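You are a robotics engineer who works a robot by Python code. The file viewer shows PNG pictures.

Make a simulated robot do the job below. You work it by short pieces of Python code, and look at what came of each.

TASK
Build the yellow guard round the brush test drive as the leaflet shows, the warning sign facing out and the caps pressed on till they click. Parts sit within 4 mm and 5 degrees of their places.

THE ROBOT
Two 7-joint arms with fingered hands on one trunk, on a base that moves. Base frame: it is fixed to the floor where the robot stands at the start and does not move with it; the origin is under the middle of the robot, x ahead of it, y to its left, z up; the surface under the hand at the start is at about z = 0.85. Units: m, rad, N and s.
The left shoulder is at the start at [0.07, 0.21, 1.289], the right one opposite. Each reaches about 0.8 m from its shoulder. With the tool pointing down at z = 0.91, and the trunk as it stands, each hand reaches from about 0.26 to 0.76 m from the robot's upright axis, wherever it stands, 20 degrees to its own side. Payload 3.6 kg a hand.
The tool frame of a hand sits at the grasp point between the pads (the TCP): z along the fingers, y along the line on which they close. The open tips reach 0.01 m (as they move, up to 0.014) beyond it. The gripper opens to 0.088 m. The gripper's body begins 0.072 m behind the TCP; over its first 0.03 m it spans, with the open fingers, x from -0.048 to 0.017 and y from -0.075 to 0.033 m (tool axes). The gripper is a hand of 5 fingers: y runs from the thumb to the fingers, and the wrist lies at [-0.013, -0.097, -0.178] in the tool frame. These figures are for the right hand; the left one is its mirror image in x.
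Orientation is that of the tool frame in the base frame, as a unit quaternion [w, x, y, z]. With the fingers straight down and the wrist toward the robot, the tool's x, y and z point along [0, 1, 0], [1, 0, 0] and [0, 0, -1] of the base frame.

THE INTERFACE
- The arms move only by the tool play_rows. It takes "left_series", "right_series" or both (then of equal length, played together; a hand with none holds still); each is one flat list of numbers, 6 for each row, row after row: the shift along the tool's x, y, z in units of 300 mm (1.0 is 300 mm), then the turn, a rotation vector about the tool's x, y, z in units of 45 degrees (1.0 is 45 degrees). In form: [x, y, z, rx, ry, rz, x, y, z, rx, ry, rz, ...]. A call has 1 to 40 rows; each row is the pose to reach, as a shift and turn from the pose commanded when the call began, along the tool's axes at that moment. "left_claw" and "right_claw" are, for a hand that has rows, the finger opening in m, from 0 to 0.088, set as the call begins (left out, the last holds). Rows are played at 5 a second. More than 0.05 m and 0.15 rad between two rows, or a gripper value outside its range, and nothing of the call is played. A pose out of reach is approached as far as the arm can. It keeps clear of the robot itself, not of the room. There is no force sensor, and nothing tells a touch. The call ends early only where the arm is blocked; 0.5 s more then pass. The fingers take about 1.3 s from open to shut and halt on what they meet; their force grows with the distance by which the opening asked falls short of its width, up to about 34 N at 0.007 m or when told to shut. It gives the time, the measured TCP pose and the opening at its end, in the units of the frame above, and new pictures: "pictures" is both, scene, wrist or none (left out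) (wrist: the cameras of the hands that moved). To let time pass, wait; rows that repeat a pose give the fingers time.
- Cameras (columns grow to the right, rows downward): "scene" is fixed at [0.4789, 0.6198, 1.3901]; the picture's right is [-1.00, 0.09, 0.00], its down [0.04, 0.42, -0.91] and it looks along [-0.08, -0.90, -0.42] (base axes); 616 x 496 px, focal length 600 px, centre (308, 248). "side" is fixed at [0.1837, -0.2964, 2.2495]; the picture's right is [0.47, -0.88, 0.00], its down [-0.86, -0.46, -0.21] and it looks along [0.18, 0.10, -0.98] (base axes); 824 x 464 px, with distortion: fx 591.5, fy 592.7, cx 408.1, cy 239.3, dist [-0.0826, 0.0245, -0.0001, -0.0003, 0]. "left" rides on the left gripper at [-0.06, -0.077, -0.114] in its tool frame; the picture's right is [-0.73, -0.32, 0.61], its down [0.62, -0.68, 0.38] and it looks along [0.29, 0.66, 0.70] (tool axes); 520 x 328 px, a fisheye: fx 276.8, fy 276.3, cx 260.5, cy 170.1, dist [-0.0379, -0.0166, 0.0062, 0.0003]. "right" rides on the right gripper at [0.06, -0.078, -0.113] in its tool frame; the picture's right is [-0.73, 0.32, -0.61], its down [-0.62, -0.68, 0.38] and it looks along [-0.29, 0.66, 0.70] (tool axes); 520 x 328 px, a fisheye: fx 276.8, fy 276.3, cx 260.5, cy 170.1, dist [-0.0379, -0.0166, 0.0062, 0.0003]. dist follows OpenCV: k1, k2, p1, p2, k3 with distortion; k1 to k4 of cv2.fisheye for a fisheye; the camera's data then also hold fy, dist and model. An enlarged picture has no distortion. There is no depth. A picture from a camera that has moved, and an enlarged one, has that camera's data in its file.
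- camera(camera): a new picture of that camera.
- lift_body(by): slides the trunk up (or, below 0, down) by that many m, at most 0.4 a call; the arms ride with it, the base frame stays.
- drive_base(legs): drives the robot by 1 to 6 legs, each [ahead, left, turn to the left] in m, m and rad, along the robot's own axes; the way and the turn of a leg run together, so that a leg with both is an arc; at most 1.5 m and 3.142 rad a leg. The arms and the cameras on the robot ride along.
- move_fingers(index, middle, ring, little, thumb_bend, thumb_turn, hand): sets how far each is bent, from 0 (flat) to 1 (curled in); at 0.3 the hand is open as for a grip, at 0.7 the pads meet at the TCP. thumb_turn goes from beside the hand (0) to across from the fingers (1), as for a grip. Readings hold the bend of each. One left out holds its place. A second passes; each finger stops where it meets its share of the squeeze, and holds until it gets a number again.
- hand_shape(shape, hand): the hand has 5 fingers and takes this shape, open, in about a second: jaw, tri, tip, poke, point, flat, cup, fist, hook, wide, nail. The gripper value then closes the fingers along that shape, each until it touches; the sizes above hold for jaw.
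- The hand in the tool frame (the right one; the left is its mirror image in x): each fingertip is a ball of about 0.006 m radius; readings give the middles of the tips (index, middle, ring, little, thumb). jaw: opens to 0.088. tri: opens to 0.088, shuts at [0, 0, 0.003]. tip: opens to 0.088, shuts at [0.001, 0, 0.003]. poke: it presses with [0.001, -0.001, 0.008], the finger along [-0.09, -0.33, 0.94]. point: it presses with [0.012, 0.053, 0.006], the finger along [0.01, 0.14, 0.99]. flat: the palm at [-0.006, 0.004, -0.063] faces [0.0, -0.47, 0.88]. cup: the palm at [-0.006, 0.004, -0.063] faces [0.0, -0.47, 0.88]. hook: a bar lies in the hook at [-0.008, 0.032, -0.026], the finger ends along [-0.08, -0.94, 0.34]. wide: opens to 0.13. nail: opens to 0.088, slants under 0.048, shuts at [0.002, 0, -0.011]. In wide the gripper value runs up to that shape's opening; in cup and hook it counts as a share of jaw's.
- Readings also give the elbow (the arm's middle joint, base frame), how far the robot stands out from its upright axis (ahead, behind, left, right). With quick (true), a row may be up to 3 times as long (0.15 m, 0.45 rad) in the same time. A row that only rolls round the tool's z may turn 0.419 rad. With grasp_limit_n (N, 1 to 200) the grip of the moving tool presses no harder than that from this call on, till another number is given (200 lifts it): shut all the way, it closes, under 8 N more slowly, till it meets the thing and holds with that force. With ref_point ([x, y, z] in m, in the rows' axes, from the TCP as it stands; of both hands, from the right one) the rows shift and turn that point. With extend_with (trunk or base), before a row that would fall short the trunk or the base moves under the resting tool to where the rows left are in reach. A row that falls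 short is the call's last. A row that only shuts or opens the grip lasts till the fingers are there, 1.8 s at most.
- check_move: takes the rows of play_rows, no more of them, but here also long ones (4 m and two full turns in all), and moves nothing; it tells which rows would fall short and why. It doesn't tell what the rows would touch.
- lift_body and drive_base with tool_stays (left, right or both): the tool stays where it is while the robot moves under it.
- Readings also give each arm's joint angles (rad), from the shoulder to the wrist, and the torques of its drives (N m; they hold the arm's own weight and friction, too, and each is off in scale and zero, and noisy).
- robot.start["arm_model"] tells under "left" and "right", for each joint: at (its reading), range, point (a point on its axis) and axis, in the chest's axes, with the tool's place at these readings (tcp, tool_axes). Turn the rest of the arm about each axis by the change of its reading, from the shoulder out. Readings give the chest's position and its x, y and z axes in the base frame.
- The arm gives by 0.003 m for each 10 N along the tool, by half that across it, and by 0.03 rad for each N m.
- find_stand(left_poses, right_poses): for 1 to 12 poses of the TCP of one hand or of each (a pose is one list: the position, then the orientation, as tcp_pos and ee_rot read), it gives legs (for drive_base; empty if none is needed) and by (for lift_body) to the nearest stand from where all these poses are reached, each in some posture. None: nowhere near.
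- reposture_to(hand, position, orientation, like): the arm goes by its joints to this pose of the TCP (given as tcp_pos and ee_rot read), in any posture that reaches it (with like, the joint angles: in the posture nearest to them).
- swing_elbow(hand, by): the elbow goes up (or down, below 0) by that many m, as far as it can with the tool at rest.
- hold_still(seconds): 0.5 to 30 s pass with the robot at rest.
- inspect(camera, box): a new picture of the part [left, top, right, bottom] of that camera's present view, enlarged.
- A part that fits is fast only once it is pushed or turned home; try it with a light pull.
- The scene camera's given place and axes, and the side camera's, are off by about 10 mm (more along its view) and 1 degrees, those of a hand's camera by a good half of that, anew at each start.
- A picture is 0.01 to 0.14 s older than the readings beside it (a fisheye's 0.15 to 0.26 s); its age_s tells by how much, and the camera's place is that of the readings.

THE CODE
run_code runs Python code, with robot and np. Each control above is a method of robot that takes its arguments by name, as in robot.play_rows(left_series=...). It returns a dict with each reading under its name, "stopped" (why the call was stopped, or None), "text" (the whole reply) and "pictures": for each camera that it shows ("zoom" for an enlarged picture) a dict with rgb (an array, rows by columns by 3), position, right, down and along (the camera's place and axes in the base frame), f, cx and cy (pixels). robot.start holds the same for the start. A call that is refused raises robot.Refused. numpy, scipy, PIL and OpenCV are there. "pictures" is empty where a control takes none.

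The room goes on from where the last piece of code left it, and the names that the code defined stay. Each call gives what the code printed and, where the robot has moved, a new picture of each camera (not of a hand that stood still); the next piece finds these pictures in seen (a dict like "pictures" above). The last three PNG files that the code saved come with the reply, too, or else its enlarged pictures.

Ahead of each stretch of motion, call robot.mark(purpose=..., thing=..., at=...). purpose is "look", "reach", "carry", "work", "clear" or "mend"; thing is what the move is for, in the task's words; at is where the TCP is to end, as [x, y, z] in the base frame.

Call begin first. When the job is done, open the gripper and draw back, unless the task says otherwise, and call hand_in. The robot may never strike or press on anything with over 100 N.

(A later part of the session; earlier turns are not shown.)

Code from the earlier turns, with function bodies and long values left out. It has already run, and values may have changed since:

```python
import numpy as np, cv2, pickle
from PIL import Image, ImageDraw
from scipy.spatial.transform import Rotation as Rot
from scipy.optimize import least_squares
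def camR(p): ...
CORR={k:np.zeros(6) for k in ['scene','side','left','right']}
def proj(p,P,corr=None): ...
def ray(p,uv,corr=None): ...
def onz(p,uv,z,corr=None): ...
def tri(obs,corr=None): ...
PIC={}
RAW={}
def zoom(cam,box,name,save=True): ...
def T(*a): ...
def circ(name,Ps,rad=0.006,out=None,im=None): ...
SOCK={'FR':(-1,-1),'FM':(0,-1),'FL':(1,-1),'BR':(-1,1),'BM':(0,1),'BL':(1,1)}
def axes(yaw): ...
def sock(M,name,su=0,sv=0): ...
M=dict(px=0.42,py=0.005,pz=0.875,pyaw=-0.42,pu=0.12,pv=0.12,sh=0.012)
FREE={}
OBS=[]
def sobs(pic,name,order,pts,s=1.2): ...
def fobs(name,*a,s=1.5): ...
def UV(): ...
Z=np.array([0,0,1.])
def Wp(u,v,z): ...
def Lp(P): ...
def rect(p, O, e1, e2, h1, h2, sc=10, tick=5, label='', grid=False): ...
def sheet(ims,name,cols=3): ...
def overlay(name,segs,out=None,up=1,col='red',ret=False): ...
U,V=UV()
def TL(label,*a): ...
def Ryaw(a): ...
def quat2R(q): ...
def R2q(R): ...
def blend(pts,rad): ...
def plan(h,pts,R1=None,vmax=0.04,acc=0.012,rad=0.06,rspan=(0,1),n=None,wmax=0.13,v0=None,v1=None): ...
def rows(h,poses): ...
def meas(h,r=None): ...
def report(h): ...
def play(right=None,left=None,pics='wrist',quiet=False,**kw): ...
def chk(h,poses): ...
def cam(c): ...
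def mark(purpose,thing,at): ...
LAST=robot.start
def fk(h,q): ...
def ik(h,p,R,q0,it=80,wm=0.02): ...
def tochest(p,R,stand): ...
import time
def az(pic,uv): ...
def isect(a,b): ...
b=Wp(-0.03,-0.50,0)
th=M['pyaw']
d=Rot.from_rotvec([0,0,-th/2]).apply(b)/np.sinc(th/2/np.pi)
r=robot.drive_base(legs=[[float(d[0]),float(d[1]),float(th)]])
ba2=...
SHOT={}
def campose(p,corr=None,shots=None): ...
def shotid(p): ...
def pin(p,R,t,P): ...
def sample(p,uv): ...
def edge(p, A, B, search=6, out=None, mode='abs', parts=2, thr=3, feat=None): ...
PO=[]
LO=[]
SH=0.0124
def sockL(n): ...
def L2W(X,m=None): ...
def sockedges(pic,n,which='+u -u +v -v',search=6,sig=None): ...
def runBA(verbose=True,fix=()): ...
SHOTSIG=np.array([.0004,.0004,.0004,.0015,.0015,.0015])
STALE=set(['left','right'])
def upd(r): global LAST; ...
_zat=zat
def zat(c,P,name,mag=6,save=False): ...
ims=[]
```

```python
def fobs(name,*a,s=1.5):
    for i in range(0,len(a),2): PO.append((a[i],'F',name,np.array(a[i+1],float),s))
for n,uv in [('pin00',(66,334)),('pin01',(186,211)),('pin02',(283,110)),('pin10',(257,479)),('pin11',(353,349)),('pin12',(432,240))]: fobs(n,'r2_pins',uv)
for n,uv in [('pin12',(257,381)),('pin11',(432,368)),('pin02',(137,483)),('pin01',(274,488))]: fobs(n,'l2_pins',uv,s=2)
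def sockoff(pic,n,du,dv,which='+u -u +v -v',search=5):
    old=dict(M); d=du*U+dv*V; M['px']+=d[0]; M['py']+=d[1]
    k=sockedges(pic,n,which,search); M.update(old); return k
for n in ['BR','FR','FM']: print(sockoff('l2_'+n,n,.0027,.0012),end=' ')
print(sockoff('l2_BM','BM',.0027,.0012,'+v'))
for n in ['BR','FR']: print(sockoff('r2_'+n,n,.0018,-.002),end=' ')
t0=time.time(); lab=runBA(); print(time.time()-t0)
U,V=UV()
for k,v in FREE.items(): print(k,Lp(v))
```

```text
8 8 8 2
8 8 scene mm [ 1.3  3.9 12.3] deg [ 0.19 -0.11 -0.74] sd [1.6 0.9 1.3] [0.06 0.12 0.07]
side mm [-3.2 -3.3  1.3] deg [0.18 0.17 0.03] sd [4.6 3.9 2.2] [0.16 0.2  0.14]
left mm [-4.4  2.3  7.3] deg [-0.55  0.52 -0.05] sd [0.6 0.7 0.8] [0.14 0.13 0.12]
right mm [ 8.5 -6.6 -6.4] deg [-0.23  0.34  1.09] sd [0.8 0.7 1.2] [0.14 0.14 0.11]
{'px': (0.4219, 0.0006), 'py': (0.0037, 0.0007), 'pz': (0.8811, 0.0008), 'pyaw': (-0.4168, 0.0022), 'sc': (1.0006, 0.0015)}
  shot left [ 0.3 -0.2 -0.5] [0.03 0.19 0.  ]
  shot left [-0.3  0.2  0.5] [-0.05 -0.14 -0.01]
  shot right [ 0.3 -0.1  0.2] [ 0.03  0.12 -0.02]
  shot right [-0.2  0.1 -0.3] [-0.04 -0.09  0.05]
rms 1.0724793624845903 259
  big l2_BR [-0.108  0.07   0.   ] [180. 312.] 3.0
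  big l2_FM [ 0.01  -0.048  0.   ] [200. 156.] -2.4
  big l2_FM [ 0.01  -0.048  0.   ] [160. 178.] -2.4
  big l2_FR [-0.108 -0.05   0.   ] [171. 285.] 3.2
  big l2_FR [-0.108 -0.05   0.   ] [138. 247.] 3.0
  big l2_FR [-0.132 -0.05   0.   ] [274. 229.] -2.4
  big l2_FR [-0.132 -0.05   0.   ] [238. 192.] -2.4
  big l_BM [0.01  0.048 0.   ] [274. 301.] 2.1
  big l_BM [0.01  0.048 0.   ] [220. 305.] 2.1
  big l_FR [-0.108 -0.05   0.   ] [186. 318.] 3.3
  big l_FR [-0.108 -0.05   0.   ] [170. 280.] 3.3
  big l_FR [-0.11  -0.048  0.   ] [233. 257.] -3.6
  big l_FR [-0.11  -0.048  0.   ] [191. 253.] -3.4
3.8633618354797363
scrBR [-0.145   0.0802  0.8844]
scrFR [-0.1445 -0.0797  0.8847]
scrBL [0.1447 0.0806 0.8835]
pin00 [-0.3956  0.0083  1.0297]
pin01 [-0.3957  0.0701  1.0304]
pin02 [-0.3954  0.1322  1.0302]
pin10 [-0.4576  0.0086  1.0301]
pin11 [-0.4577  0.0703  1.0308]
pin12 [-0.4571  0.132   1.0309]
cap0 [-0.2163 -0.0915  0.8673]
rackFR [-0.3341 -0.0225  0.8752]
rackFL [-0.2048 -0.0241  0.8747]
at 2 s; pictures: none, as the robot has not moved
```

```python
SHOTSIG=np.array([.0005,.0005,.0005,.0025,.0025,.0025])
RA=Ryaw(M['pyaw']); RB=Ryaw(M['pyaw']+np.pi/2)
mark('reach','the first post',FREE['pin10']+0.03*Z)
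r=robot.hand_shape(shape='tri',hand='right'); upd(r)
print(r['right_bend'],r['right_fingertips'],r['right_finger_gap'])
hd=-0.4145
CMD={'left':(meas('left')[0],Ryaw(hd)),'right':(meas('right')[0],Ryaw(hd))}
def Rtilt(yaw,fw=0,side=0): return Ryaw(yaw)@Rot.from_rotvec([-fw,side,0]).as_matrix()
stand=(*r['chest position'][:2],hd,r['chest position'][2])
for pos,yw,fw in [((0.28,-0.24,0.98),-0.3,0.55),((0.30,-0.22,0.97),-0.35,0.6),((0.24,-0.22,0.95),-0.25,0.6)]:
    P=Wp(*pos); R=Rtilt(M['pyaw']+yw,fw)
    ps=plan('left',[Wp(0.2,-0.1,1.12),P],R,rad=0.2)
    q=r['left_joint angles']
    for p_,R_ in ps: q,e,mg,pts=ik('left',*tochest(p_,R_,stand),q,20)
    Rb=Rot.from_rotvec([0,0,hd]).as_matrix(); wp=pts@Rb.T+np.array([stand[0],stand[1],stand[3]])
    print(pos,'z axis',R[:,2],len(ps),'e',round(e,4),'mg',round(mg,2),'elbow',Lp(wp[3]),'wrist',Lp(wp[5]),'cam',Lp(P+R@[-.06,-.077,-.114]))
    print(chk('left',ps))
print(chk('right',plan('right',[FREE['pin10']+0.09*Z,FREE['pin10']+0.03*Z],RA,rad=0.2)))
```

```text
[0.31, 0.3, 0.93, 0.92, 0.3, 0.97] [[0.0072, 0.049, 0.0027], [-0.007, 0.0509, 0.0025], [-0.0207, -0.0055, -0.044], [-0.0307, -0.0086, -0.0472], [-0.0002, -0.0498, 0.0016]] 0.0862
(0.28, -0.24, 0.98) z axis [ 0.3941 -0.3434 -0.8525] 15 e 0.0 mg 0.1 elbow [ 0.4824 -0.4414  1.3361] wrist [ 0.344  -0.404   1.0809] cam [ 0.2597 -0.3774  1.0369]
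left hand would fall short: row 6, 7, 8, 9, 10, 11, 12, 13, 14, 15 (row 6: joint 4 at its end (1 is at the shoulder); short by 0.021 m and 0.035 rad; another posture of the arm reaches the last pose; with extend_with the robot looks for a place from which the rows are in reach)
left fingertips at the last pose, as now bent (base frame): [[0.343, 0.326, 1.005], [0.353, 0.336, 1.005], [0.361, 0.347, 1.007], [0.362, 0.364, 1.02], [0.282, 0.386, 0.954]]
(0.3, -0.22, 0.97) z axis [ 0.4066 -0.3918 -0.8253] 15 e 0.0 mg 0.23 elbow [ 0.4836 -0.4366  1.3284] wrist [ 0.3738 -0.3851  1.062 ] cam [ 0.2875 -0.3607  1.0206]
left hand would fall short: row 6, 7, 8, 9, 10, 11, 12, 13, 14, 15 (row 6: joint 4 at its end (1 is at the shoulder); short by 0.026 m and 0.035 rad; another posture of the arm reaches the last pose; with extend_with the robot looks for a place from which the rows are in reach)
left fingertips at the last pose, as now bent (base frame): [[0.367, 0.336, 0.997], [0.377, 0.345, 0.997], [0.386, 0.356, 0.999], [0.387, 0.373, 1.011], [0.311, 0.396, 0.942]]
(0.24, -0.22, 0.95) z axis [ 0.4437 -0.3492 -0.8253] 15 e 0.0 mg 0.13 elbow [ 0.4851 -0.4256  1.2636] wrist [ 0.2969 -0.3917  1.042 ] cam [ 0.2135 -0.3588  1.0006]
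left hand would fall short: row 6, 7, 8, 9, 10, 11, 12, 13, 14, 15 (row 6: joint 4 at its end (1 is at the shoulder); short by 0.02 m and 0.035 rad; another posture of the arm reaches the last pose; with extend_with the robot looks for a place from which the rows are in reach)
left fingertips at the last pose, as now bent (base frame): [[0.346, 0.284, 0.977], [0.355, 0.294, 0.977], [0.363, 0.306, 0.979], [0.362, 0.323, 0.991], [0.284, 0.338, 0.922]]
every row is in reach
right fingertips at the last pose, as now bent (base frame): [[0.291, -0.429, 1.059], [0.286, -0.442, 1.058], [0.229, -0.432, 1.105], [0.223, -0.441, 1.108], [0.198, -0.395, 1.06]]
at 3 s; pictures: scene, side
```

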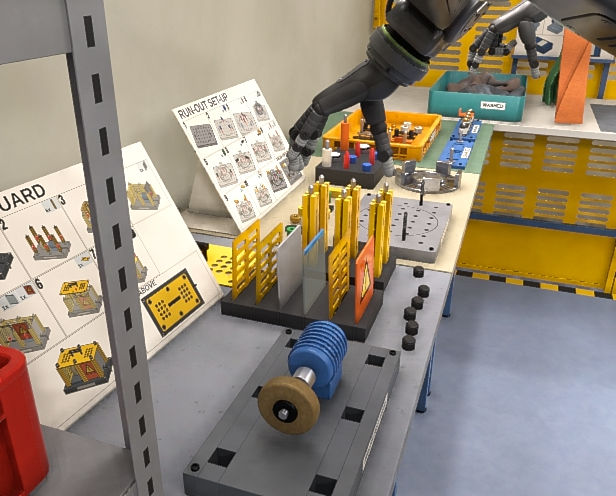

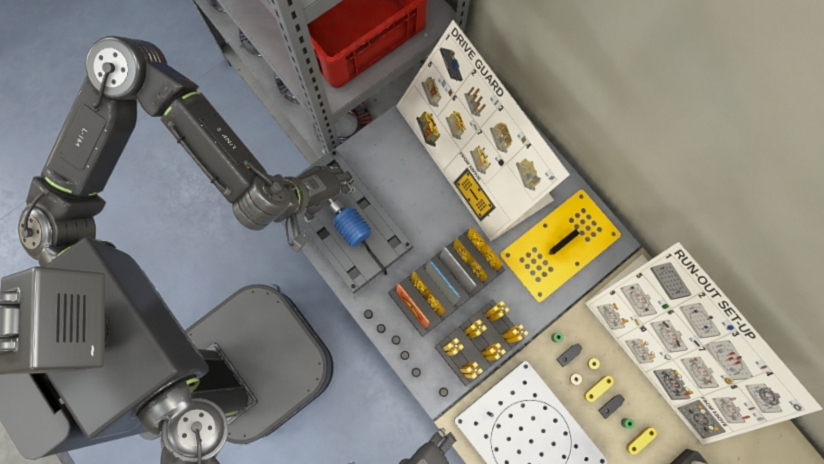

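```python
for via,pos,yw,fw in [((0.2,-0.03,1.04),(0.30,-0.2,0.96),-0.3,0.55),((0.25,-0.03,1.05),(0.33,-0.19,0.96),-0.35,0.55),((0.16,-0.04,1.02),(0.26,-0.19,0.95),-0.25,0.55)]:
    P=Wp(*pos); R=Rtilt(M['pyaw']+yw,fw)
    ps=plan('left',[Wp(*via),P],R,rad=0.12,rspan=(0.3,1))
    print(pos,chk('left',ps))
```

```text
(0.3, -0.2, 0.96) every row is in reach
left fingertips at the last pose, as now bent (base frame): [[0.387, 0.328, 0.985], [0.398, 0.338, 0.984], [0.406, 0.35, 0.987], [0.407, 0.366, 1.0], [0.326, 0.388, 0.934]]
(0.33, -0.19, 0.96) every row is in reach
left fingertips at the last pose, as now bent (base frame): [[0.407, 0.35, 0.985], [0.418, 0.359, 0.984], [0.426, 0.371, 0.987], [0.428, 0.387, 1.0], [0.349, 0.413, 0.934]]
(0.26, -0.19, 0.95) every row is in reach
left fingertips at the last pose, as now bent (base frame): [[0.382, 0.289, 0.975], [0.392, 0.299, 0.974], [0.399, 0.311, 0.977], [0.399, 0.328, 0.99], [0.318, 0.346, 0.924]]
at 3 s; pictures: scene, side
```

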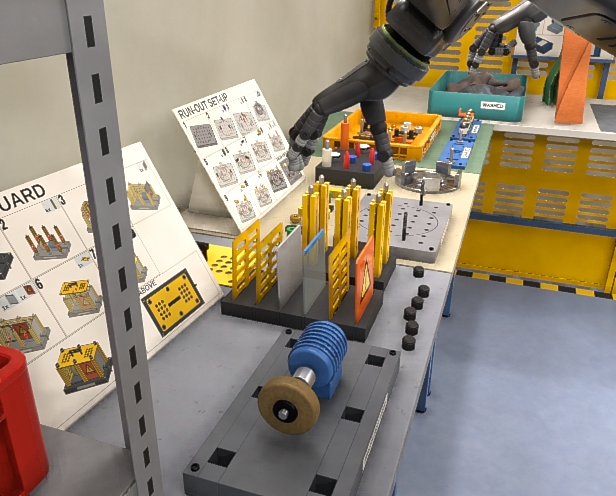

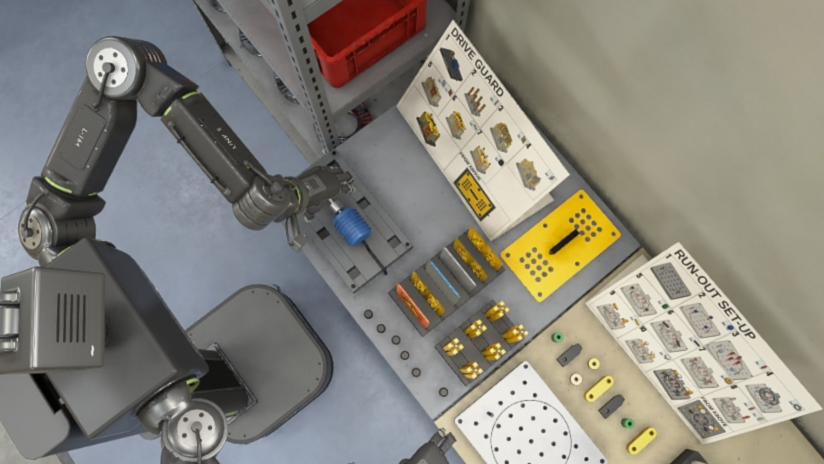

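```python
pl=plan('left',[Wp(0.2,-0.03,1.05),Wp(0.30,-0.2,0.96)],Rtilt(M['pyaw']-0.3,0.55),rad=0.12,rspan=(0.3,1))
tgt=FREE['pin10'].copy(); tgt[2]=1.05
pr=plan('right',[tgt+0.07*Z,tgt],RA,rad=0.2,n=len(pl))
mark('reach','the first post',tgt)
r=play(right=pr,left=pl,right_claw=0.044)
print(r['right_fingertips'],r['right_joint angles'],r['left_joint angles'],r['chest position'],Lp(r['left_elbow']),Lp(r['right_elbow']))
```

```text
right t 7.7 uvz [-0.4552  0.006   1.0506] err mm [ 2.4 -2.6  0.6] rot err deg [0.1  0.06 0.05] gap 0.0435 stopped None
left t 7.7 uvz [ 0.3001 -0.2018  0.9614] err mm [ 0.1 -1.8  1.4] rot err deg [ 0.05 -0.08  0.18] gap 0.0878 stopped None
[[0.0077, 0.0266, 0.0035], [-0.0071, 0.0284, 0.0035], [-0.0212, -0.0063, -0.0453], [-0.0295, -0.0073, -0.0523], [0.0005, -0.0291, 0.0017]] [0.74, 1.443, -0.86, 1.827, 1.18, -0.887, 0.461] [1.091, 1.827, -2.276, 2.288, -1.56, -0.668, 2.555] [-0.046, 0.1777, 1.2907] [ 0.4837 -0.4906  1.2991] [-0.5423 -0.3727  1.2601]
at 8 s; pictures: scene, right, left, side
```

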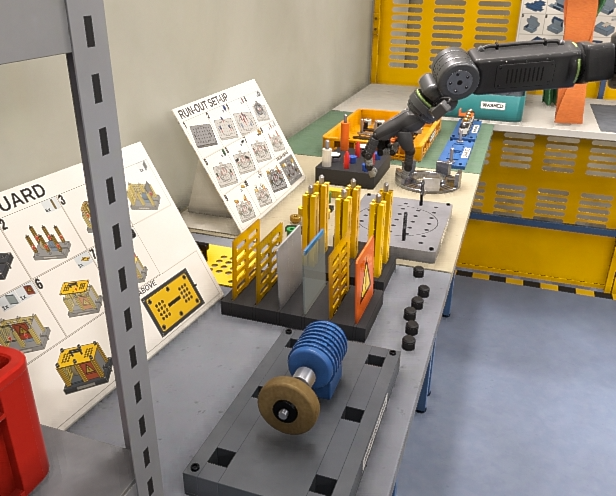

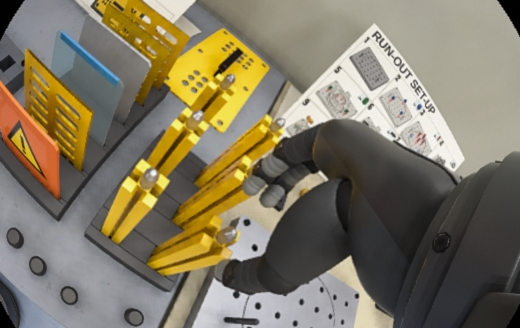

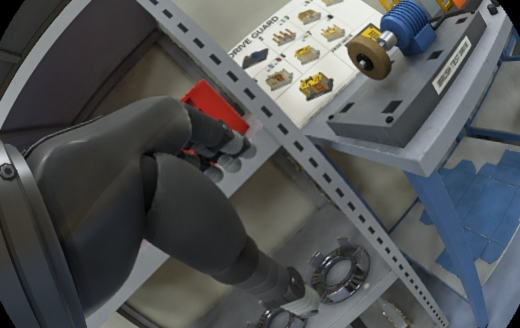

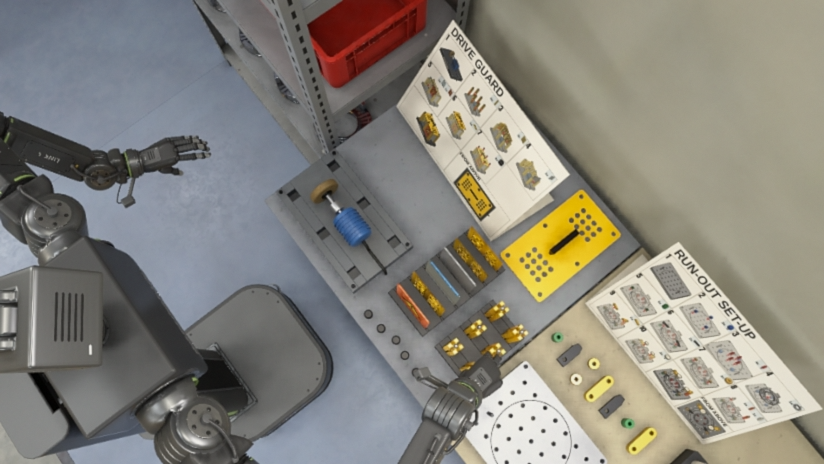

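```python
def tipsW(h):
    p,R=meas(h); return np.array(LAST[h+'_fingertips'])@R.T+p
for n in ['FL','BL']: zat('side',sock(M,n),'s_'+n); print(sockedges('s_'+n,n,search=4),end=' ')
ims=[]
for n in ['FL','FM','FR','BL']:
    zat('left',sock(M,n),'l3_'+n,10); ims.append(rect('l3_'+n,sock(M,n),-U,V,18,18,10,label='L'+n))
zat('right',sock(M,'BR'),'r3_BR',10); ims.append(rect('r3_BR',sock(M,'BR'),-U,V,18,18,10,label='RBR'))
sheet(ims,'a1')
ims=[]
for k in ['pin10','pin00','pin01','pin02','pin12']:
    zat('right',FREE[k]-0.012*Z,'r3_'+k,7); O=FREE[k].copy(); O[2]=1.013
    ims.append(rect('r3_'+k,O,-U,V,20,20,10,label=k))
sheet(ims,'a2')
tR=tipsW('right'); tL=tipsW('left')
zat('scene',meas('right')[0],'c3_tips'); circ('c3_tips',tR[[0,1,4]])
zat('side',meas('left')[0],'s3_tips'); circ('s3_tips',tL)
zat('right',meas('right')[0],'r3_tips',4); circ('r3_tips',tR[[0,1,4]])
sheet([Image.open(n+'.png') for n in['c3_tips','r3_tips','s3_tips']],'a3',2)
```

```text
8 8
at 8 s; pictures: s3_tips.png, r3_tips.png, a3.png
```

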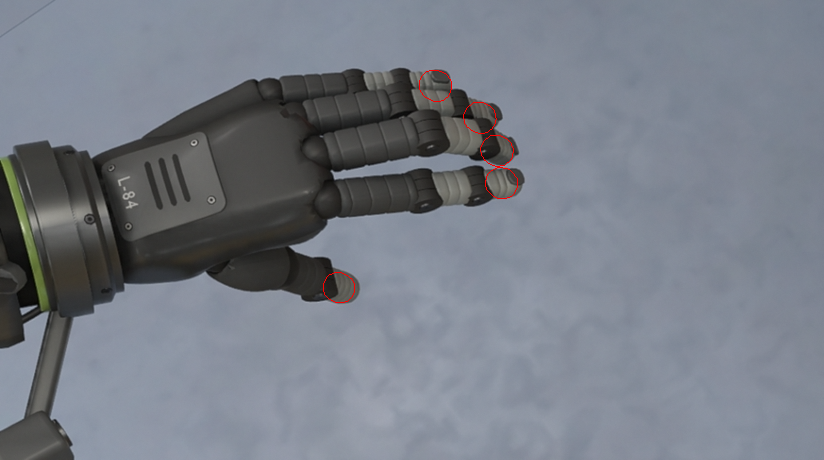

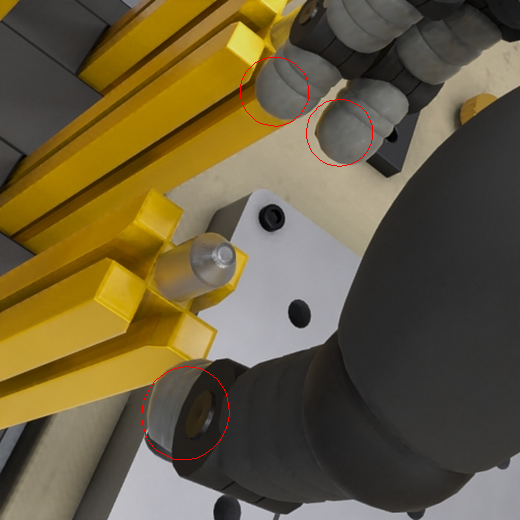

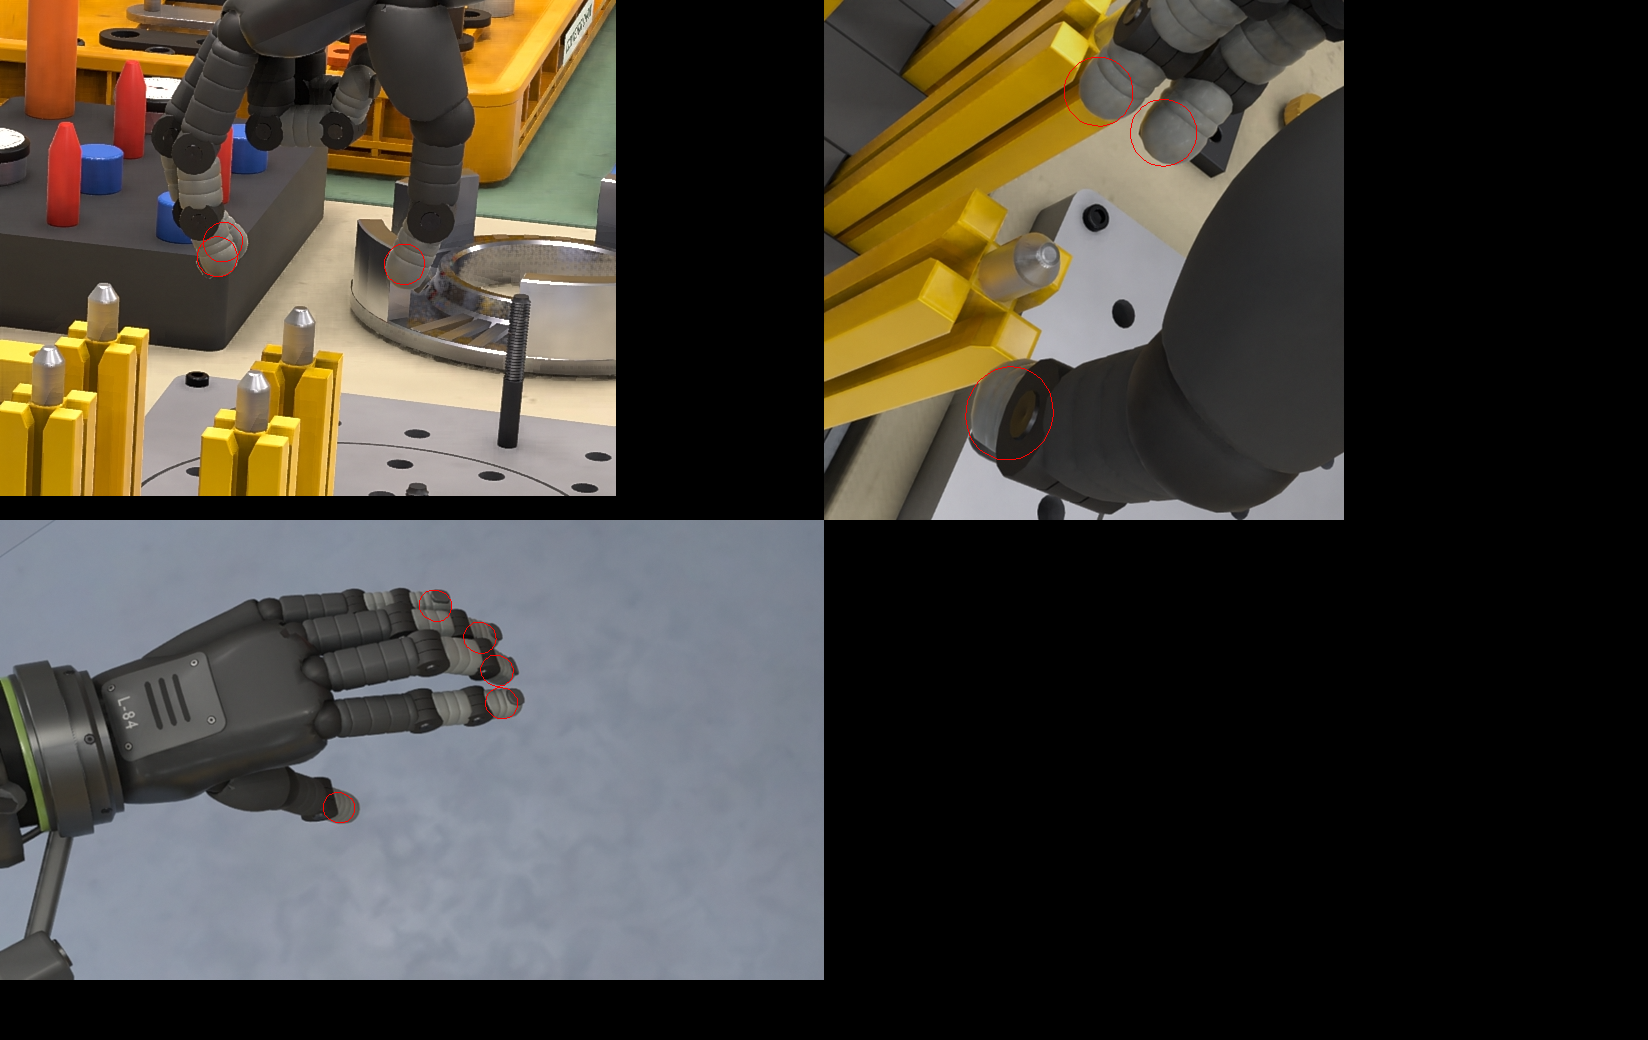

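View /workdir/runs/start0/a1.png

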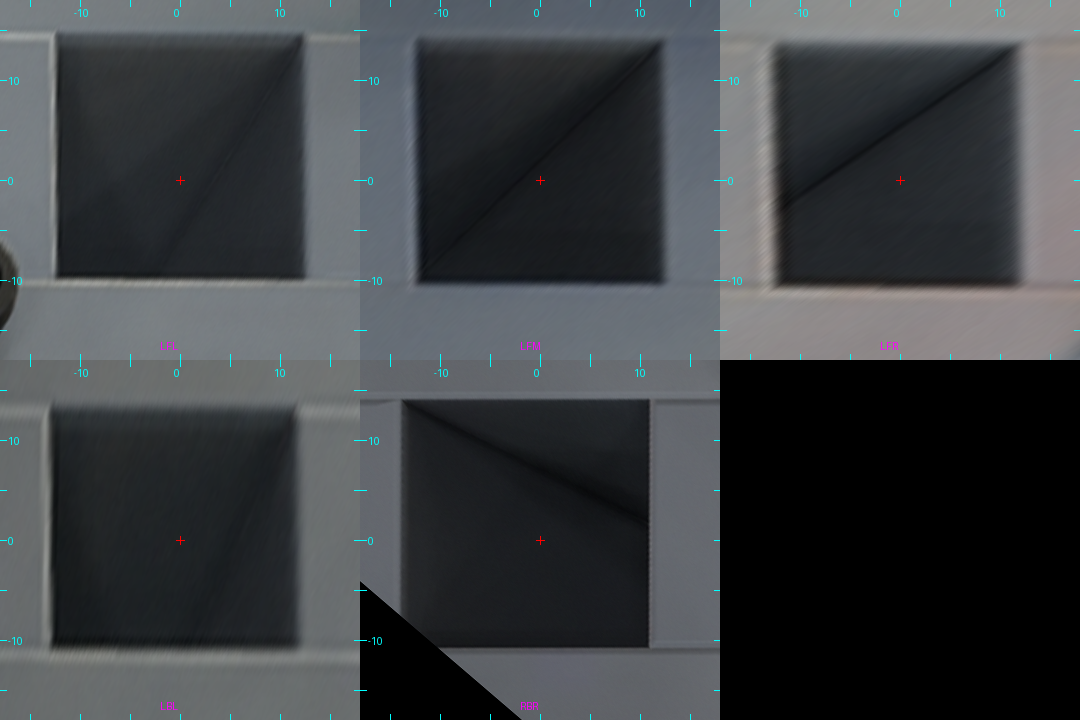

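View /workdir/runs/start0/a2.png

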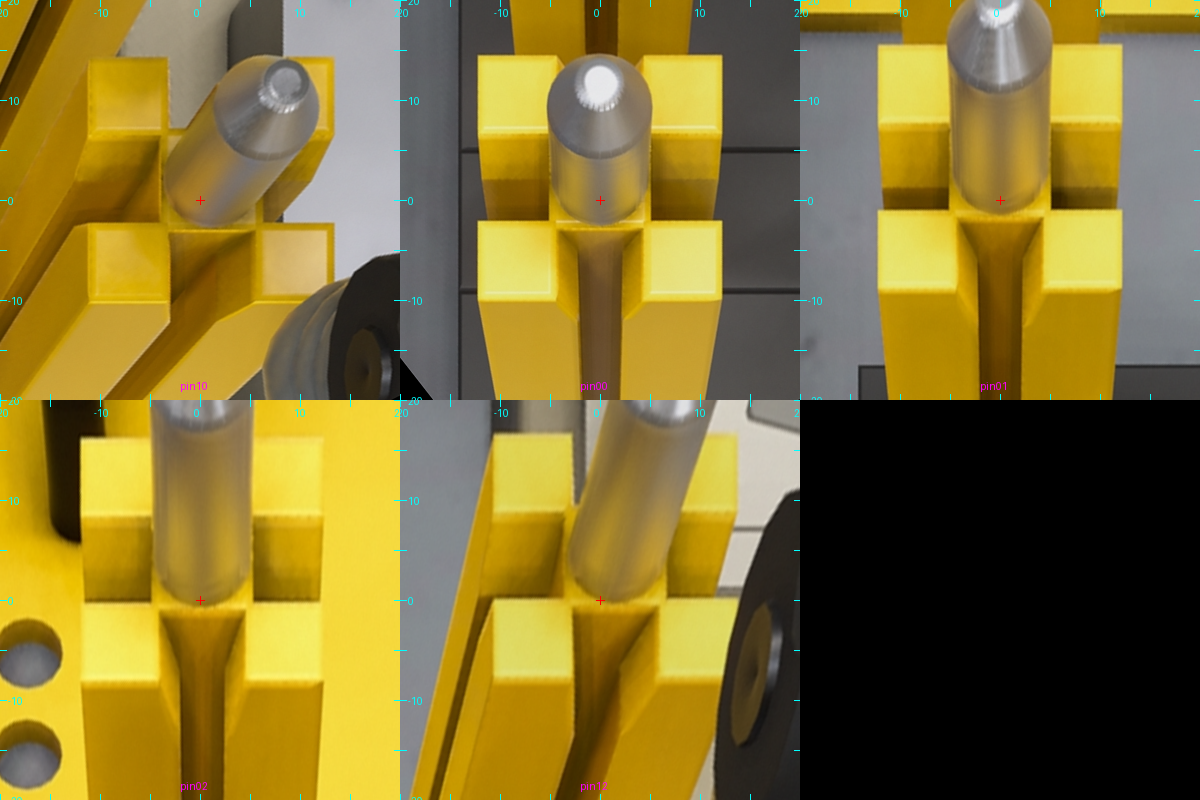

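```python
def unrect(pic,O,e1,e2,h1,h2,xy,sc=10):
    P=O+e1*(xy[0]-h1*sc)/sc/1e3-e2*(xy[1]-h2*sc)/sc/1e3
    return proj(PIC[pic],P)
def Oz(k,z): O=FREE[k].copy(); O[2]=z; return O
fobs('pin10','r3_pin10',unrect('r3_pin10',Oz('pin10',1.013),-U,V,20,20,(286,77)))
fobs('pin00','r3_pin00',unrect('r3_pin00',Oz('pin00',1.013),-U,V,20,20,(200,84)))
for k,xy in [('10',(211,179)),('00',(200,177.5)),('01',(200.5,166.5)),('02',(201.5,159.5)),('12',(215.5,155.5))]:
    fobs('top'+k,'r3_pin'+k,unrect('r3_pin'+k,Oz('pin'+k,1.013),-U,V,20,20,xy),s=1.2)
ims=[]; 
lst=[('sp','00'),('sp','01'),('sp','02'),('sp','12'),('rp0','00'),('rp1','10'),('r2_pins','01'),('r2_pins','02'),('r2_pins','12'),('cp0','00'),('cp0','10'),('cp0','01')]
for n,k in lst: ims.append(rect(n,Oz('pin'+k,1.013),-U,V,16,16,10,label=n+k))
sheet(ims,'a1',4)
zoom('scene',[330,160,433,243],'a2')
print([ (k,np.round(proj(PIC['a2'],FREE[k]),1)) for k in FREE if k.startswith('pin')])
```

```text
[('pin00', array([289.3, 201.6])), ('pin01', array([ 84.8, 173.8])), ('pin02', array([-114.2,  150.5])), ('pin10', array([334.7, 136. ])), ('pin11', array([139.5, 110.8])), ('pin12', array([-50.2,  88.8]))]
at 8 s; pictures: a1.png, a2.png
```

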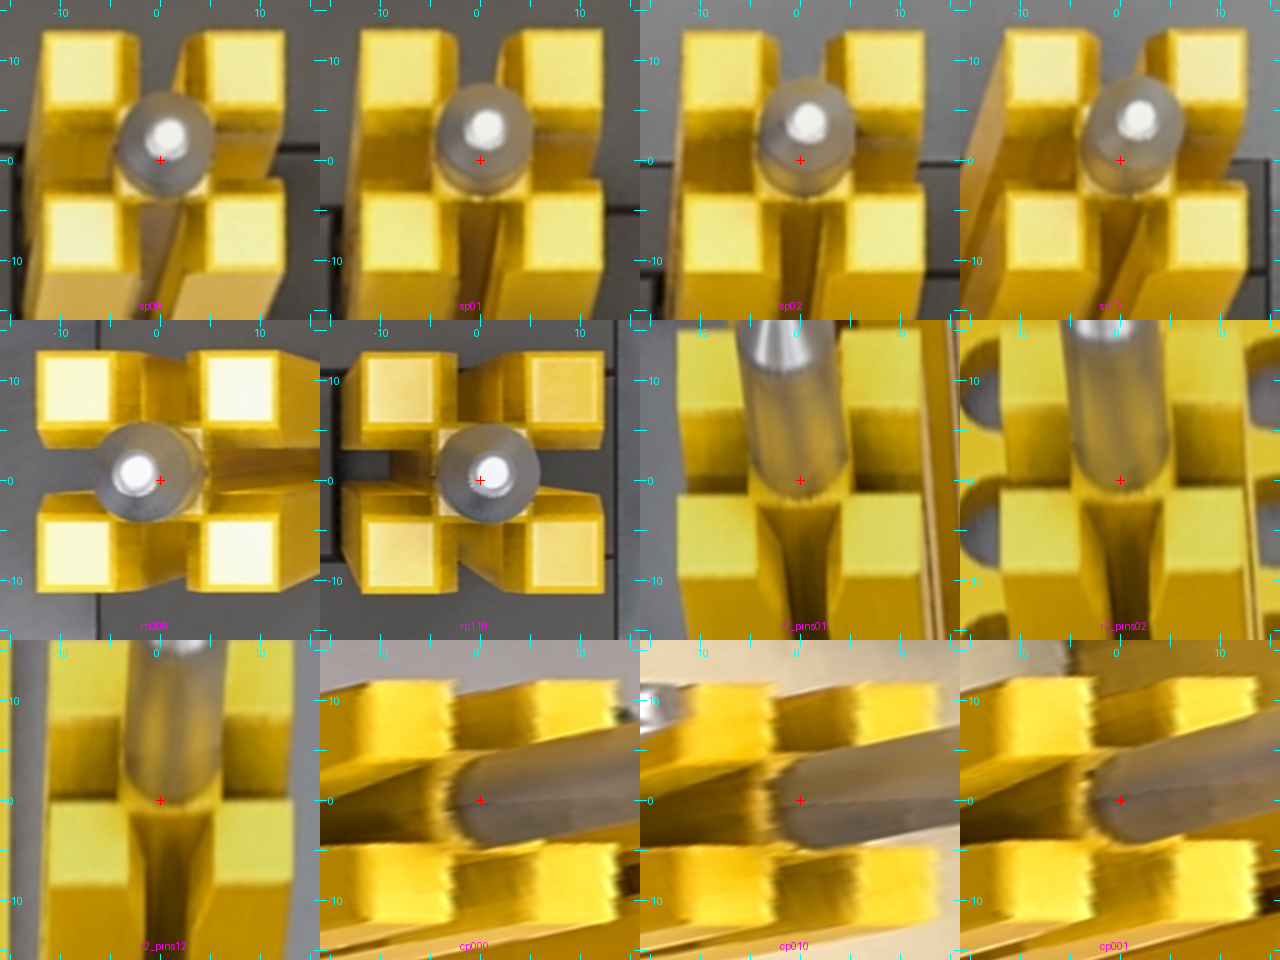

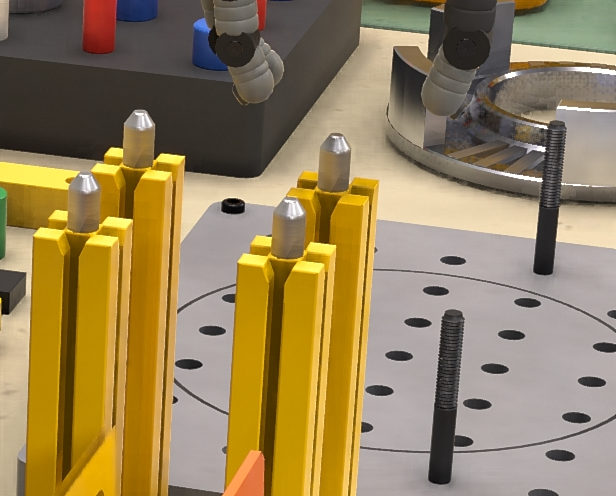

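```python
xy=[(164,151),(162,150.5),(164.5,152),(166.5,149.5),(157.5,151.5),(162.5,153),(159,129.5),(162,124.5),(171,121),(174,162),(175.5,164),(174.5,158.5)]
for (n,k),q in zip(lst,xy): fobs('top'+k,n,unrect(n,Oz('pin'+k,1.013),-U,V,16,16,q),s=0.8)
PIC['c3_pins']=PIC['a2']
for k,uv in [('pin00',(290,200)),('pin01',(85,173)),('pin10',(336,135)),('pin11',(140,112))]: fobs(k,'c3_pins',uv,s=1.2)
PO.append(('c3_pins','W',tR[0],np.array([252,83.]),3)); PO.append(('c3_pins','W',tR[4],np.array([441,96.]),3))
PO.append(('s3_tips','W',tL[0],np.array([505,182.]),3)); PO.append(('s3_tips','W',tL[4],np.array([343,287.]),3))
for k,uv in [(0,(284,91)),(1,(346,133)),(4,(190,410))]: PO.append(('r3_tips','W',tR[k],np.array(uv,float),6))
for n,dv in [('FL',.0024),('FM',.002),('FR',.0015),('BL',.0012)]: print(sockoff('l3_'+n,n,0,dv),end=' ')
print(sockoff('r3_BR','BR',.0015,.0018))
lab=runBA(); U,V=UV()
for k,v in FREE.items(): print(k,Lp(v))
report('right')
```

```text
8 8 8 8 6
scene mm [ 2.1  3.1 12.4] deg [ 0.2  -0.17 -0.77] sd [0.9 0.9 0.9] [0.05 0.06 0.05]
side mm [-9.1 -3.3  0.3] deg [ 0.21  0.41 -0.05] sd [3.5 3.  1.7] [0.12 0.15 0.06]
left mm [-3.7  2.6  5.8] deg [-0.47  0.32 -0.1 ] sd [0.6 0.6 0.6] [0.1  0.11 0.09]
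right mm [ 7.4 -5.9 -7.3] deg [-0.08  0.44  1.12] sd [0.6 0.6 0.8] [0.12 0.12 0.1 ]
{'px': (0.4219, 0.0004), 'py': (0.0039, 0.0004), 'pz': (0.8825, 0.0005), 'pyaw': (-0.4155, 0.001), 'sc': (0.9997, 0.001)}
  shot left [ 0.4  0.2 -0.4] [ 0.07  0.01 -0.06]
  shot left [ 0.1 -0.3 -0.2] [-0.01  0.18  0.03]
  shot left [-0.6  0.1  0.9] [-0.11 -0.14  0.02]
  shot right [ 0.3 -0.4  1. ] [-0.01  0.05  0.05]
  shot right [-0.4  0.4 -0.3] [ 0.06  0.1  -0.06]
  shot right [ 0.2 -0.  -0.5] [-0.06 -0.11  0.1 ]
rms 1.032587763514345 343
  big l2_BR [-0.108  0.07   0.   ] [180. 312.] 3.0
  big l2_BR [-0.11   0.048  0.   ] [289. 288.] 2.1
  big l2_BR [-0.11   0.048  0.   ] [243. 318.] 2.1
  big l2_FM [ 0.01  -0.048  0.   ] [200. 156.] -2.3
  big l2_FM [ 0.01  -0.048  0.   ] [160. 178.] -2.2
  big l2_FR [-0.108 -0.05   0.   ] [171. 285.] 3.3
  big l2_FR [-0.108 -0.05   0.   ] [138. 247.] 3.1
  big l2_FR [-0.132 -0.05   0.   ] [274. 229.] -2.2
  big l2_FR [-0.132 -0.05   0.   ] [238. 192.] -2.2
  big l_BM [-0.012  0.07   0.   ] [306. 254.] -2.1
  big l_BM [0.01  0.048 0.   ] [274. 301.] 2.3
  big l_BM [0.01  0.048 0.   ] [220. 305.] 2.3
  big l_FR [-0.108 -0.05   0.   ] [186. 318.] 3.2
  big l_FR [-0.108 -0.05   0.   ] [170. 280.] 3.2
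  big l_FR [-0.11  -0.048  0.   ] [233. 257.] -3.8
  big l_FR [-0.11  -0.048  0.   ] [191. 253.] -3.7
  big r2_pins pin10 [257. 479.] [ 5.1 -2. ]
scrBR [-0.1449  0.0801  0.8857]
scrFR [-0.1443 -0.0796  0.8861]
scrBL [0.1446 0.0805 0.8849]
pin00 [-0.3953  0.008   1.0312]
pin01 [-0.3953  0.0697  1.0316]
pin02 [-0.3951  0.1316  1.031 ]
pin10 [-0.4577  0.0085  1.0317]
pin11 [-0.4573  0.0698  1.0316]
pin12 [-0.4568  0.1313  1.0317]
cap0 [-0.2159 -0.0914  0.8685]
rackFR [-0.3338 -0.0228  0.8767]
rackFL [-0.2046 -0.0242  0.876 ]
top10 [-0.4577  0.0082  1.0147]
top00 [-0.3954  0.0081  1.0146]
top01 [-0.3954  0.0703  1.0151]
top02 [-0.3954  0.1322  1.0157]
top12 [-0.4575  0.1321  1.0159]
right t 7.7 uvz [-0.4555  0.0055  1.0506] err mm [ 2.4 -2.6  0.6] rot err deg [0.1  0.06 0.05] gap 0.0435 stopped None
at 8 s; pictures: none, as the robot has not moved
```

```python
RA=Ryaw(M['pyaw']); RB=Ryaw(M['pyaw']+np.pi/2)
def resync(h='right',k=1.0):
    p,R=meas(h); CMD[h]=(CMD[h][0]+k*(p-CMD[h][0]),CMD[h][1])
resync()
tgt=Wp(-0.4576,0.0085,0.998)
mark('reach','the first post',tgt)
r=play(plan('right',[tgt+0.03*Z,tgt],RA,vmax=0.02,rad=0.02))
zat('right',meas('right')[0],'a1',3.5,True); zat('scene',meas('right')[0],'a2',6,True)
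circ('a1',tipsW('right')[[0,1,4]])
```

```text
right t 9.1 uvz [-0.4591  0.0082  0.9992] err mm [-1.5 -0.3  1.2] rot err deg [ 0.1   0.06 -0.02] gap 0.0435 stopped None
at 9 s; pictures: scene, right, side, a2.png, a1.png
```

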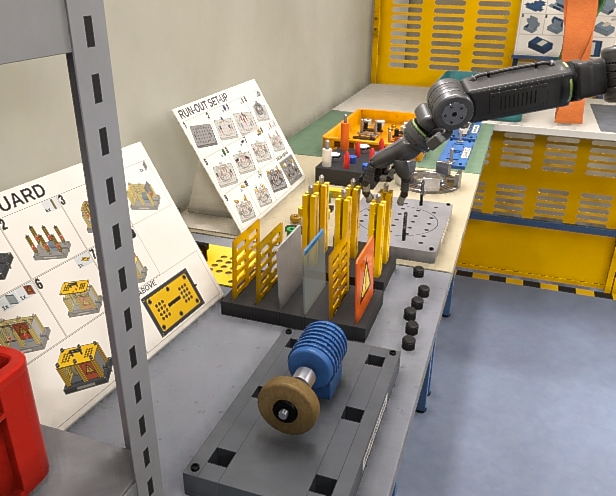

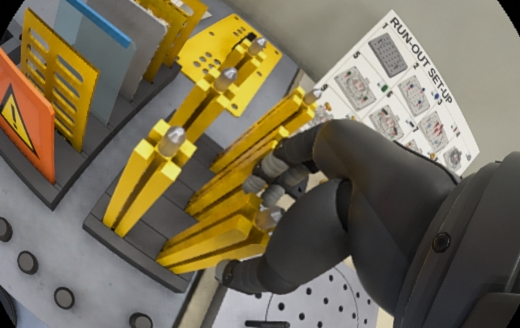

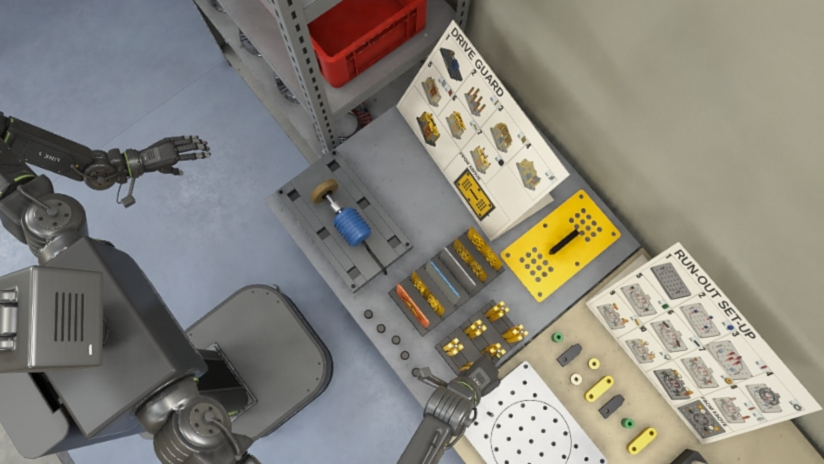

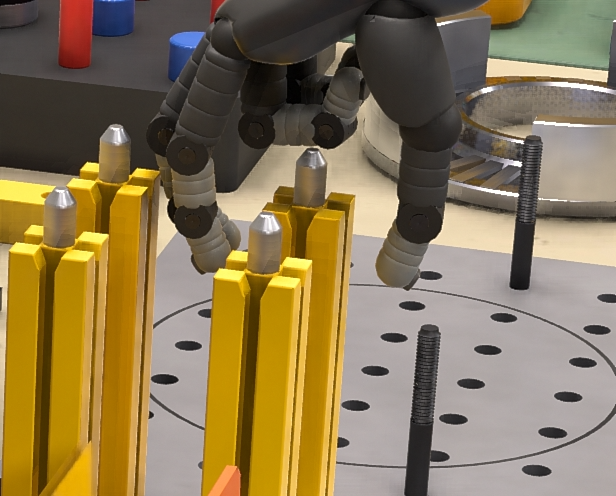

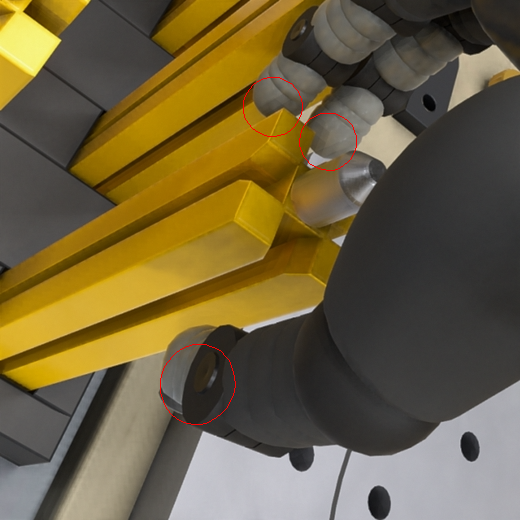

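```python
fit = r'''
# rigid-body edge fitting. A pose is (p,R); model edges are (A,B,opts) in body coordinates
def X2W(T,X): return T[0]+np.array(X)@T[1].T
def RUV(): U,V=UV(); return np.array([V,U,Z]).T   # body x = v, y = u, z = up
def collect(T,pic,edges,search):
    o=[]
    for e in edges:
        A,B=np.array(e[0],float),np.array(e[1],float); opt=dict(e[2]) if len(e)>2 else {}
        if 'out' in opt: opt['out']=T[1]@np.array(opt['out'],float)
        p=PIC[pic]; mmpx=np.linalg.norm(X2W(T,(A+B)/2)-campose(p)[1])/p['f']
        for uv in edge(p,X2W(T,A),X2W(T,B),max(2.0,search/mmpx),**opt): o.append((pic,A,B,uv,max(0.5,0.00008/mmpx)))
    return o
def solve(T0,obs,prior,pts=(),Tp=None):
    Tp=T0 if Tp is None else Tp
    cp={n:campose(PIC[n]) for n in {o[0] for o in list(obs)+list(pts)}}
    def Tx(x): return (Tp[0]+Tp[1]@x[:3],Tp[1]@cv2.Rodrigues(x[3:].copy())[0])
    def res(x):
        T=Tx(x); r=[]
        for n,A,B,uv,s in obs:
            a,b=pin(PIC[n],*cp[n],X2W(T,[A,B])); d=(b-a)/np.linalg.norm(b-a); r.append(((uv-a)[0]*d[1]-(uv-a)[1]*d[0])/s)
        for n,A,uv,s in pts: r+=list((pin(PIC[n],*cp[n],X2W(T,[A]))[0]-uv)/s)
        return np.r_[r,x/np.array(prior)]
    x0=np.r_[Tp[1].T@(T0[0]-Tp[0]),cv2.Rodrigues(Tp[1].T@T0[1])[0].ravel()]
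    s=least_squares(res,x0,loss='cauchy',f_scale=2.0,x_scale=np.array([1,1,1,10,10,10])*1e-3)
    return Tx(s.x),s.fun[:-6],np.sqrt(np.diag(np.linalg.inv(s.jac.T@s.jac)))
def fitpose(T0,spec,prior,searches=(0.002,0.001,0.0006),pts=(),Tp=None,verbose=True):
    T=T0; Tp=T0 if Tp is None else Tp
    for sr in searches:
        obs=[o for n,ed in spec for o in collect(T,n,ed(T,n) if callable(ed) else ed,sr)]
        T,r,sd=solve(T,obs,prior,pts,Tp)
    if verbose: print('  fit n',len(r),'med',round(float(np.median(np.abs(r))),2),'out',int((np.abs(r)>3).sum()),'sd mm',np.round(sd[:3]*1e3,2),'deg',np.round(np.degrees(sd[3:]),2))
    return T,obs
def draw(T,pic,edges,obs=(),up=1,extra=()):
    im=overlay(pic,[X2W(T,[e[0],e[1]]) for e in edges],up=up,ret=True); d=ImageDraw.Draw(im)
    for s in extra: d.line([tuple(x) for x in proj(PIC[pic],np.array(s))*up],fill='cyan')
    for o in obs:
        if o[0]==pic: u,v=o[3]*up; d.ellipse([u-2,v-2,u+2,v+2],outline='lime')
    return im
def pstr(T):
    e=np.degrees(Rot.from_matrix(T[1]@RUV().T).as_rotvec()); U,V=UV(); z=T[1][:,2]
    x=T[1][:,0]; yaw=np.degrees(np.arctan2(x@U,x@V))
    return 'uvz %s lean(u,v) deg %.2f %.2f yaw %.2f'%(np.round(Lp(T[0])*1e3,2),np.degrees(z@U),np.degrees(z@V),yaw)
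PH=0.012; SL=0.0023; PLEN=0.159
def postedges(T,pic,z0=0.03,z1=0.13,parts=3):
    # body origin: middle of the foot; long edges that face the camera
    c=T[1].T@(campose(PIC[pic])[1]-T[0]); E=[]
    for sx in(-1,1):
        for sy in(-1,1):
            if c[0]*sx>PH or c[1]*sy>PH: E.append(([sx*PH,sy*PH,z0],[sx*PH,sy*PH,z1],dict(parts=parts)))
            if c[0]*sx>PH+0.01: E.append(([sx*PH,sy*SL,z0],[sx*PH,sy*SL,z1],dict(parts=parts)))
            if c[1]*sy>PH+0.01: E.append(([sx*SL,sy*PH,z0],[sx*SL,sy*PH,z1],dict(parts=parts)))
    return E
def posttop(T=None,pic=None):
    E=[]
    for sx in(-1,1):
        for sy in(-1,1):
            E.append(([sx*PH,sy*0.0052,PLEN],[sx*PH,sy*0.0112,PLEN],dict(parts=1))); E.append(([sx*0.0052,sy*PH,PLEN],[sx*0.0112,sy*PH,PLEN],dict(parts=1)))
    return E
'''
open('/workdir/fit.py','w').write(fit); exec(fit)
T0=(Wp(-0.4576,0.0082,1.015-PLEN),RUV())
zat('right',Wp(-0.4576,0.0082,0.975),'g1',3.5)
ed=lambda T,n: postedges(T,n,0.07,0.14)+[e for e in posttop() if e[0][1]>0]
T,obs=fitpose(T0,[('g1',ed)],[.003,.003,.003,.003,.003,.01])
print(pstr(T)); draw(T,'g1',ed(T,'g1'),obs,2).save('a1.png')
```

```text
fit n 23 med 0.34 out 1 sd mm [0.34 0.31 0.36] deg [0.14 0.15 0.23]
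uvz [-458.48    9.56  855.05] lean(u,v) deg 0.29 -0.02 yaw -0.32
at 9 s; pictures: a1.png
```

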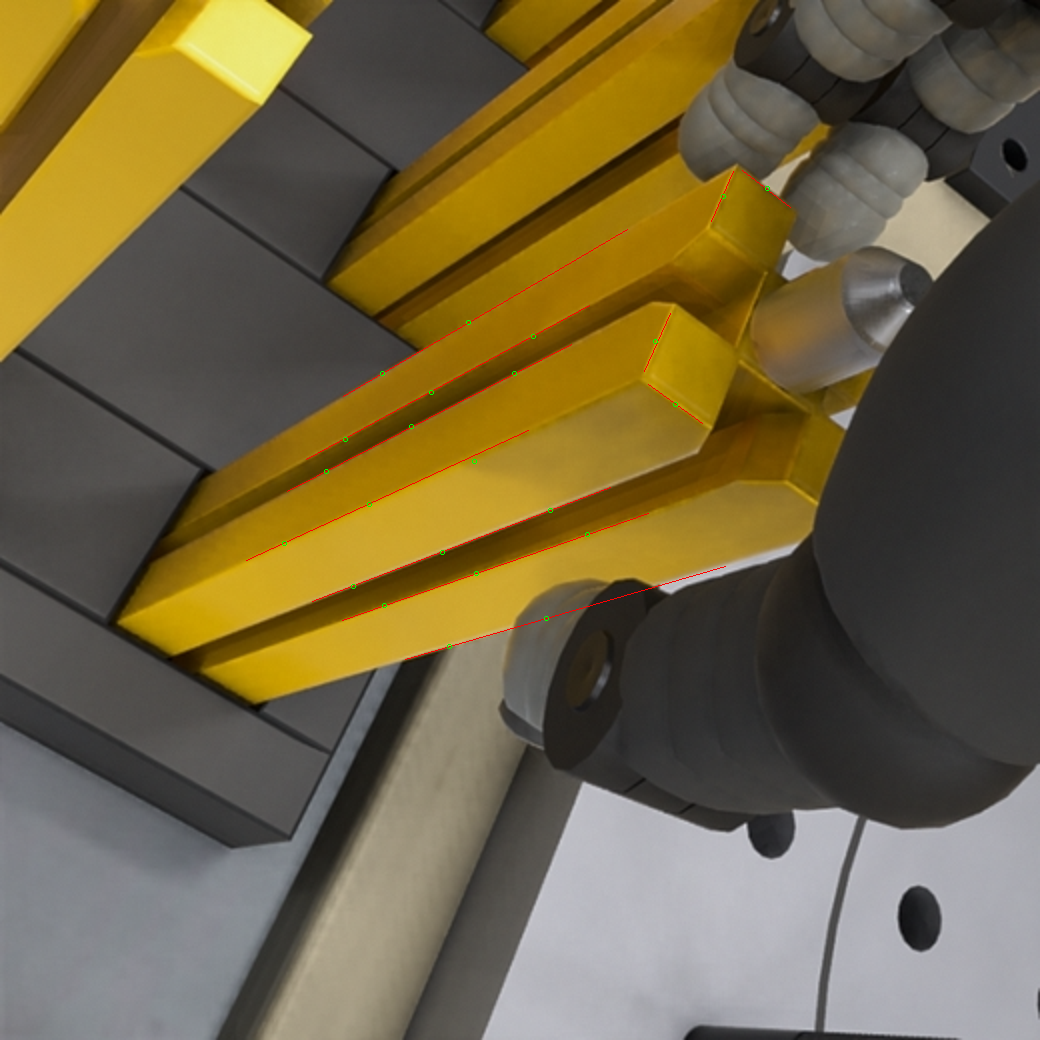

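```python
mark('reach','the first post',tgt)
p=CMD['right'][0]+0.0014*U+0.001*V
r=play([(p,RA)]*5,right_claw=0.0,grasp_limit_n=22)
print(r['right_fingertips'],r['right_bend'],r['right_joint torques'])
zat('right',Wp(-0.4576,0.0082,0.975),'g1',3.5)
T,obs=fitpose(T0,[('g1',ed)],[.003,.003,.003,.003,.003,.01]); print(pstr(T))
T,obs=fitpose(T0,[('g1',ed)],[.003,.003,.003,.02,.02,.03]); print(pstr(T)); draw(T,'g1',ed(T,'g1'),obs,2).save('a1.png')
zat('scene',meas('right')[0],'a2',6,True)
```

```text
right t 10.7 uvz [-0.4566  0.0086  0.9995] err mm [-0.4 -0.9  1.5] rot err deg [ 0.1   0.06 -0.02] gap 0.0164 stopped None
[[0.0064, 0.0106, 0.0033], [-0.0072, 0.011, 0.0028], [-0.0212, -0.0063, -0.0453], [-0.0309, -0.0069, -0.052], [-0.0001, -0.0181, 0.002]] [0.66, 0.66, 0.95, 0.96, 0.59, 1.0] [6.07, 6.59, 9.35, 0.53, -0.06, 0.74, 0.06]
  fit n 9 med 0.41 out 0 sd mm [0.49 0.52 0.49] deg [0.16 0.17 0.52]
uvz [-456.46    8.97  854.46] lean(u,v) deg -1.15 -0.09 yaw -1.02
  fit n 9 med 0.4 out 1 sd mm [1.14 0.96 0.61] deg [0.35 0.48 0.52]
uvz [-455.39    8.4   851.84] lean(u,v) deg -1.95 0.41 yaw -1.58
at 11 s; pictures: scene, right, side, a1.png, a2.png
```

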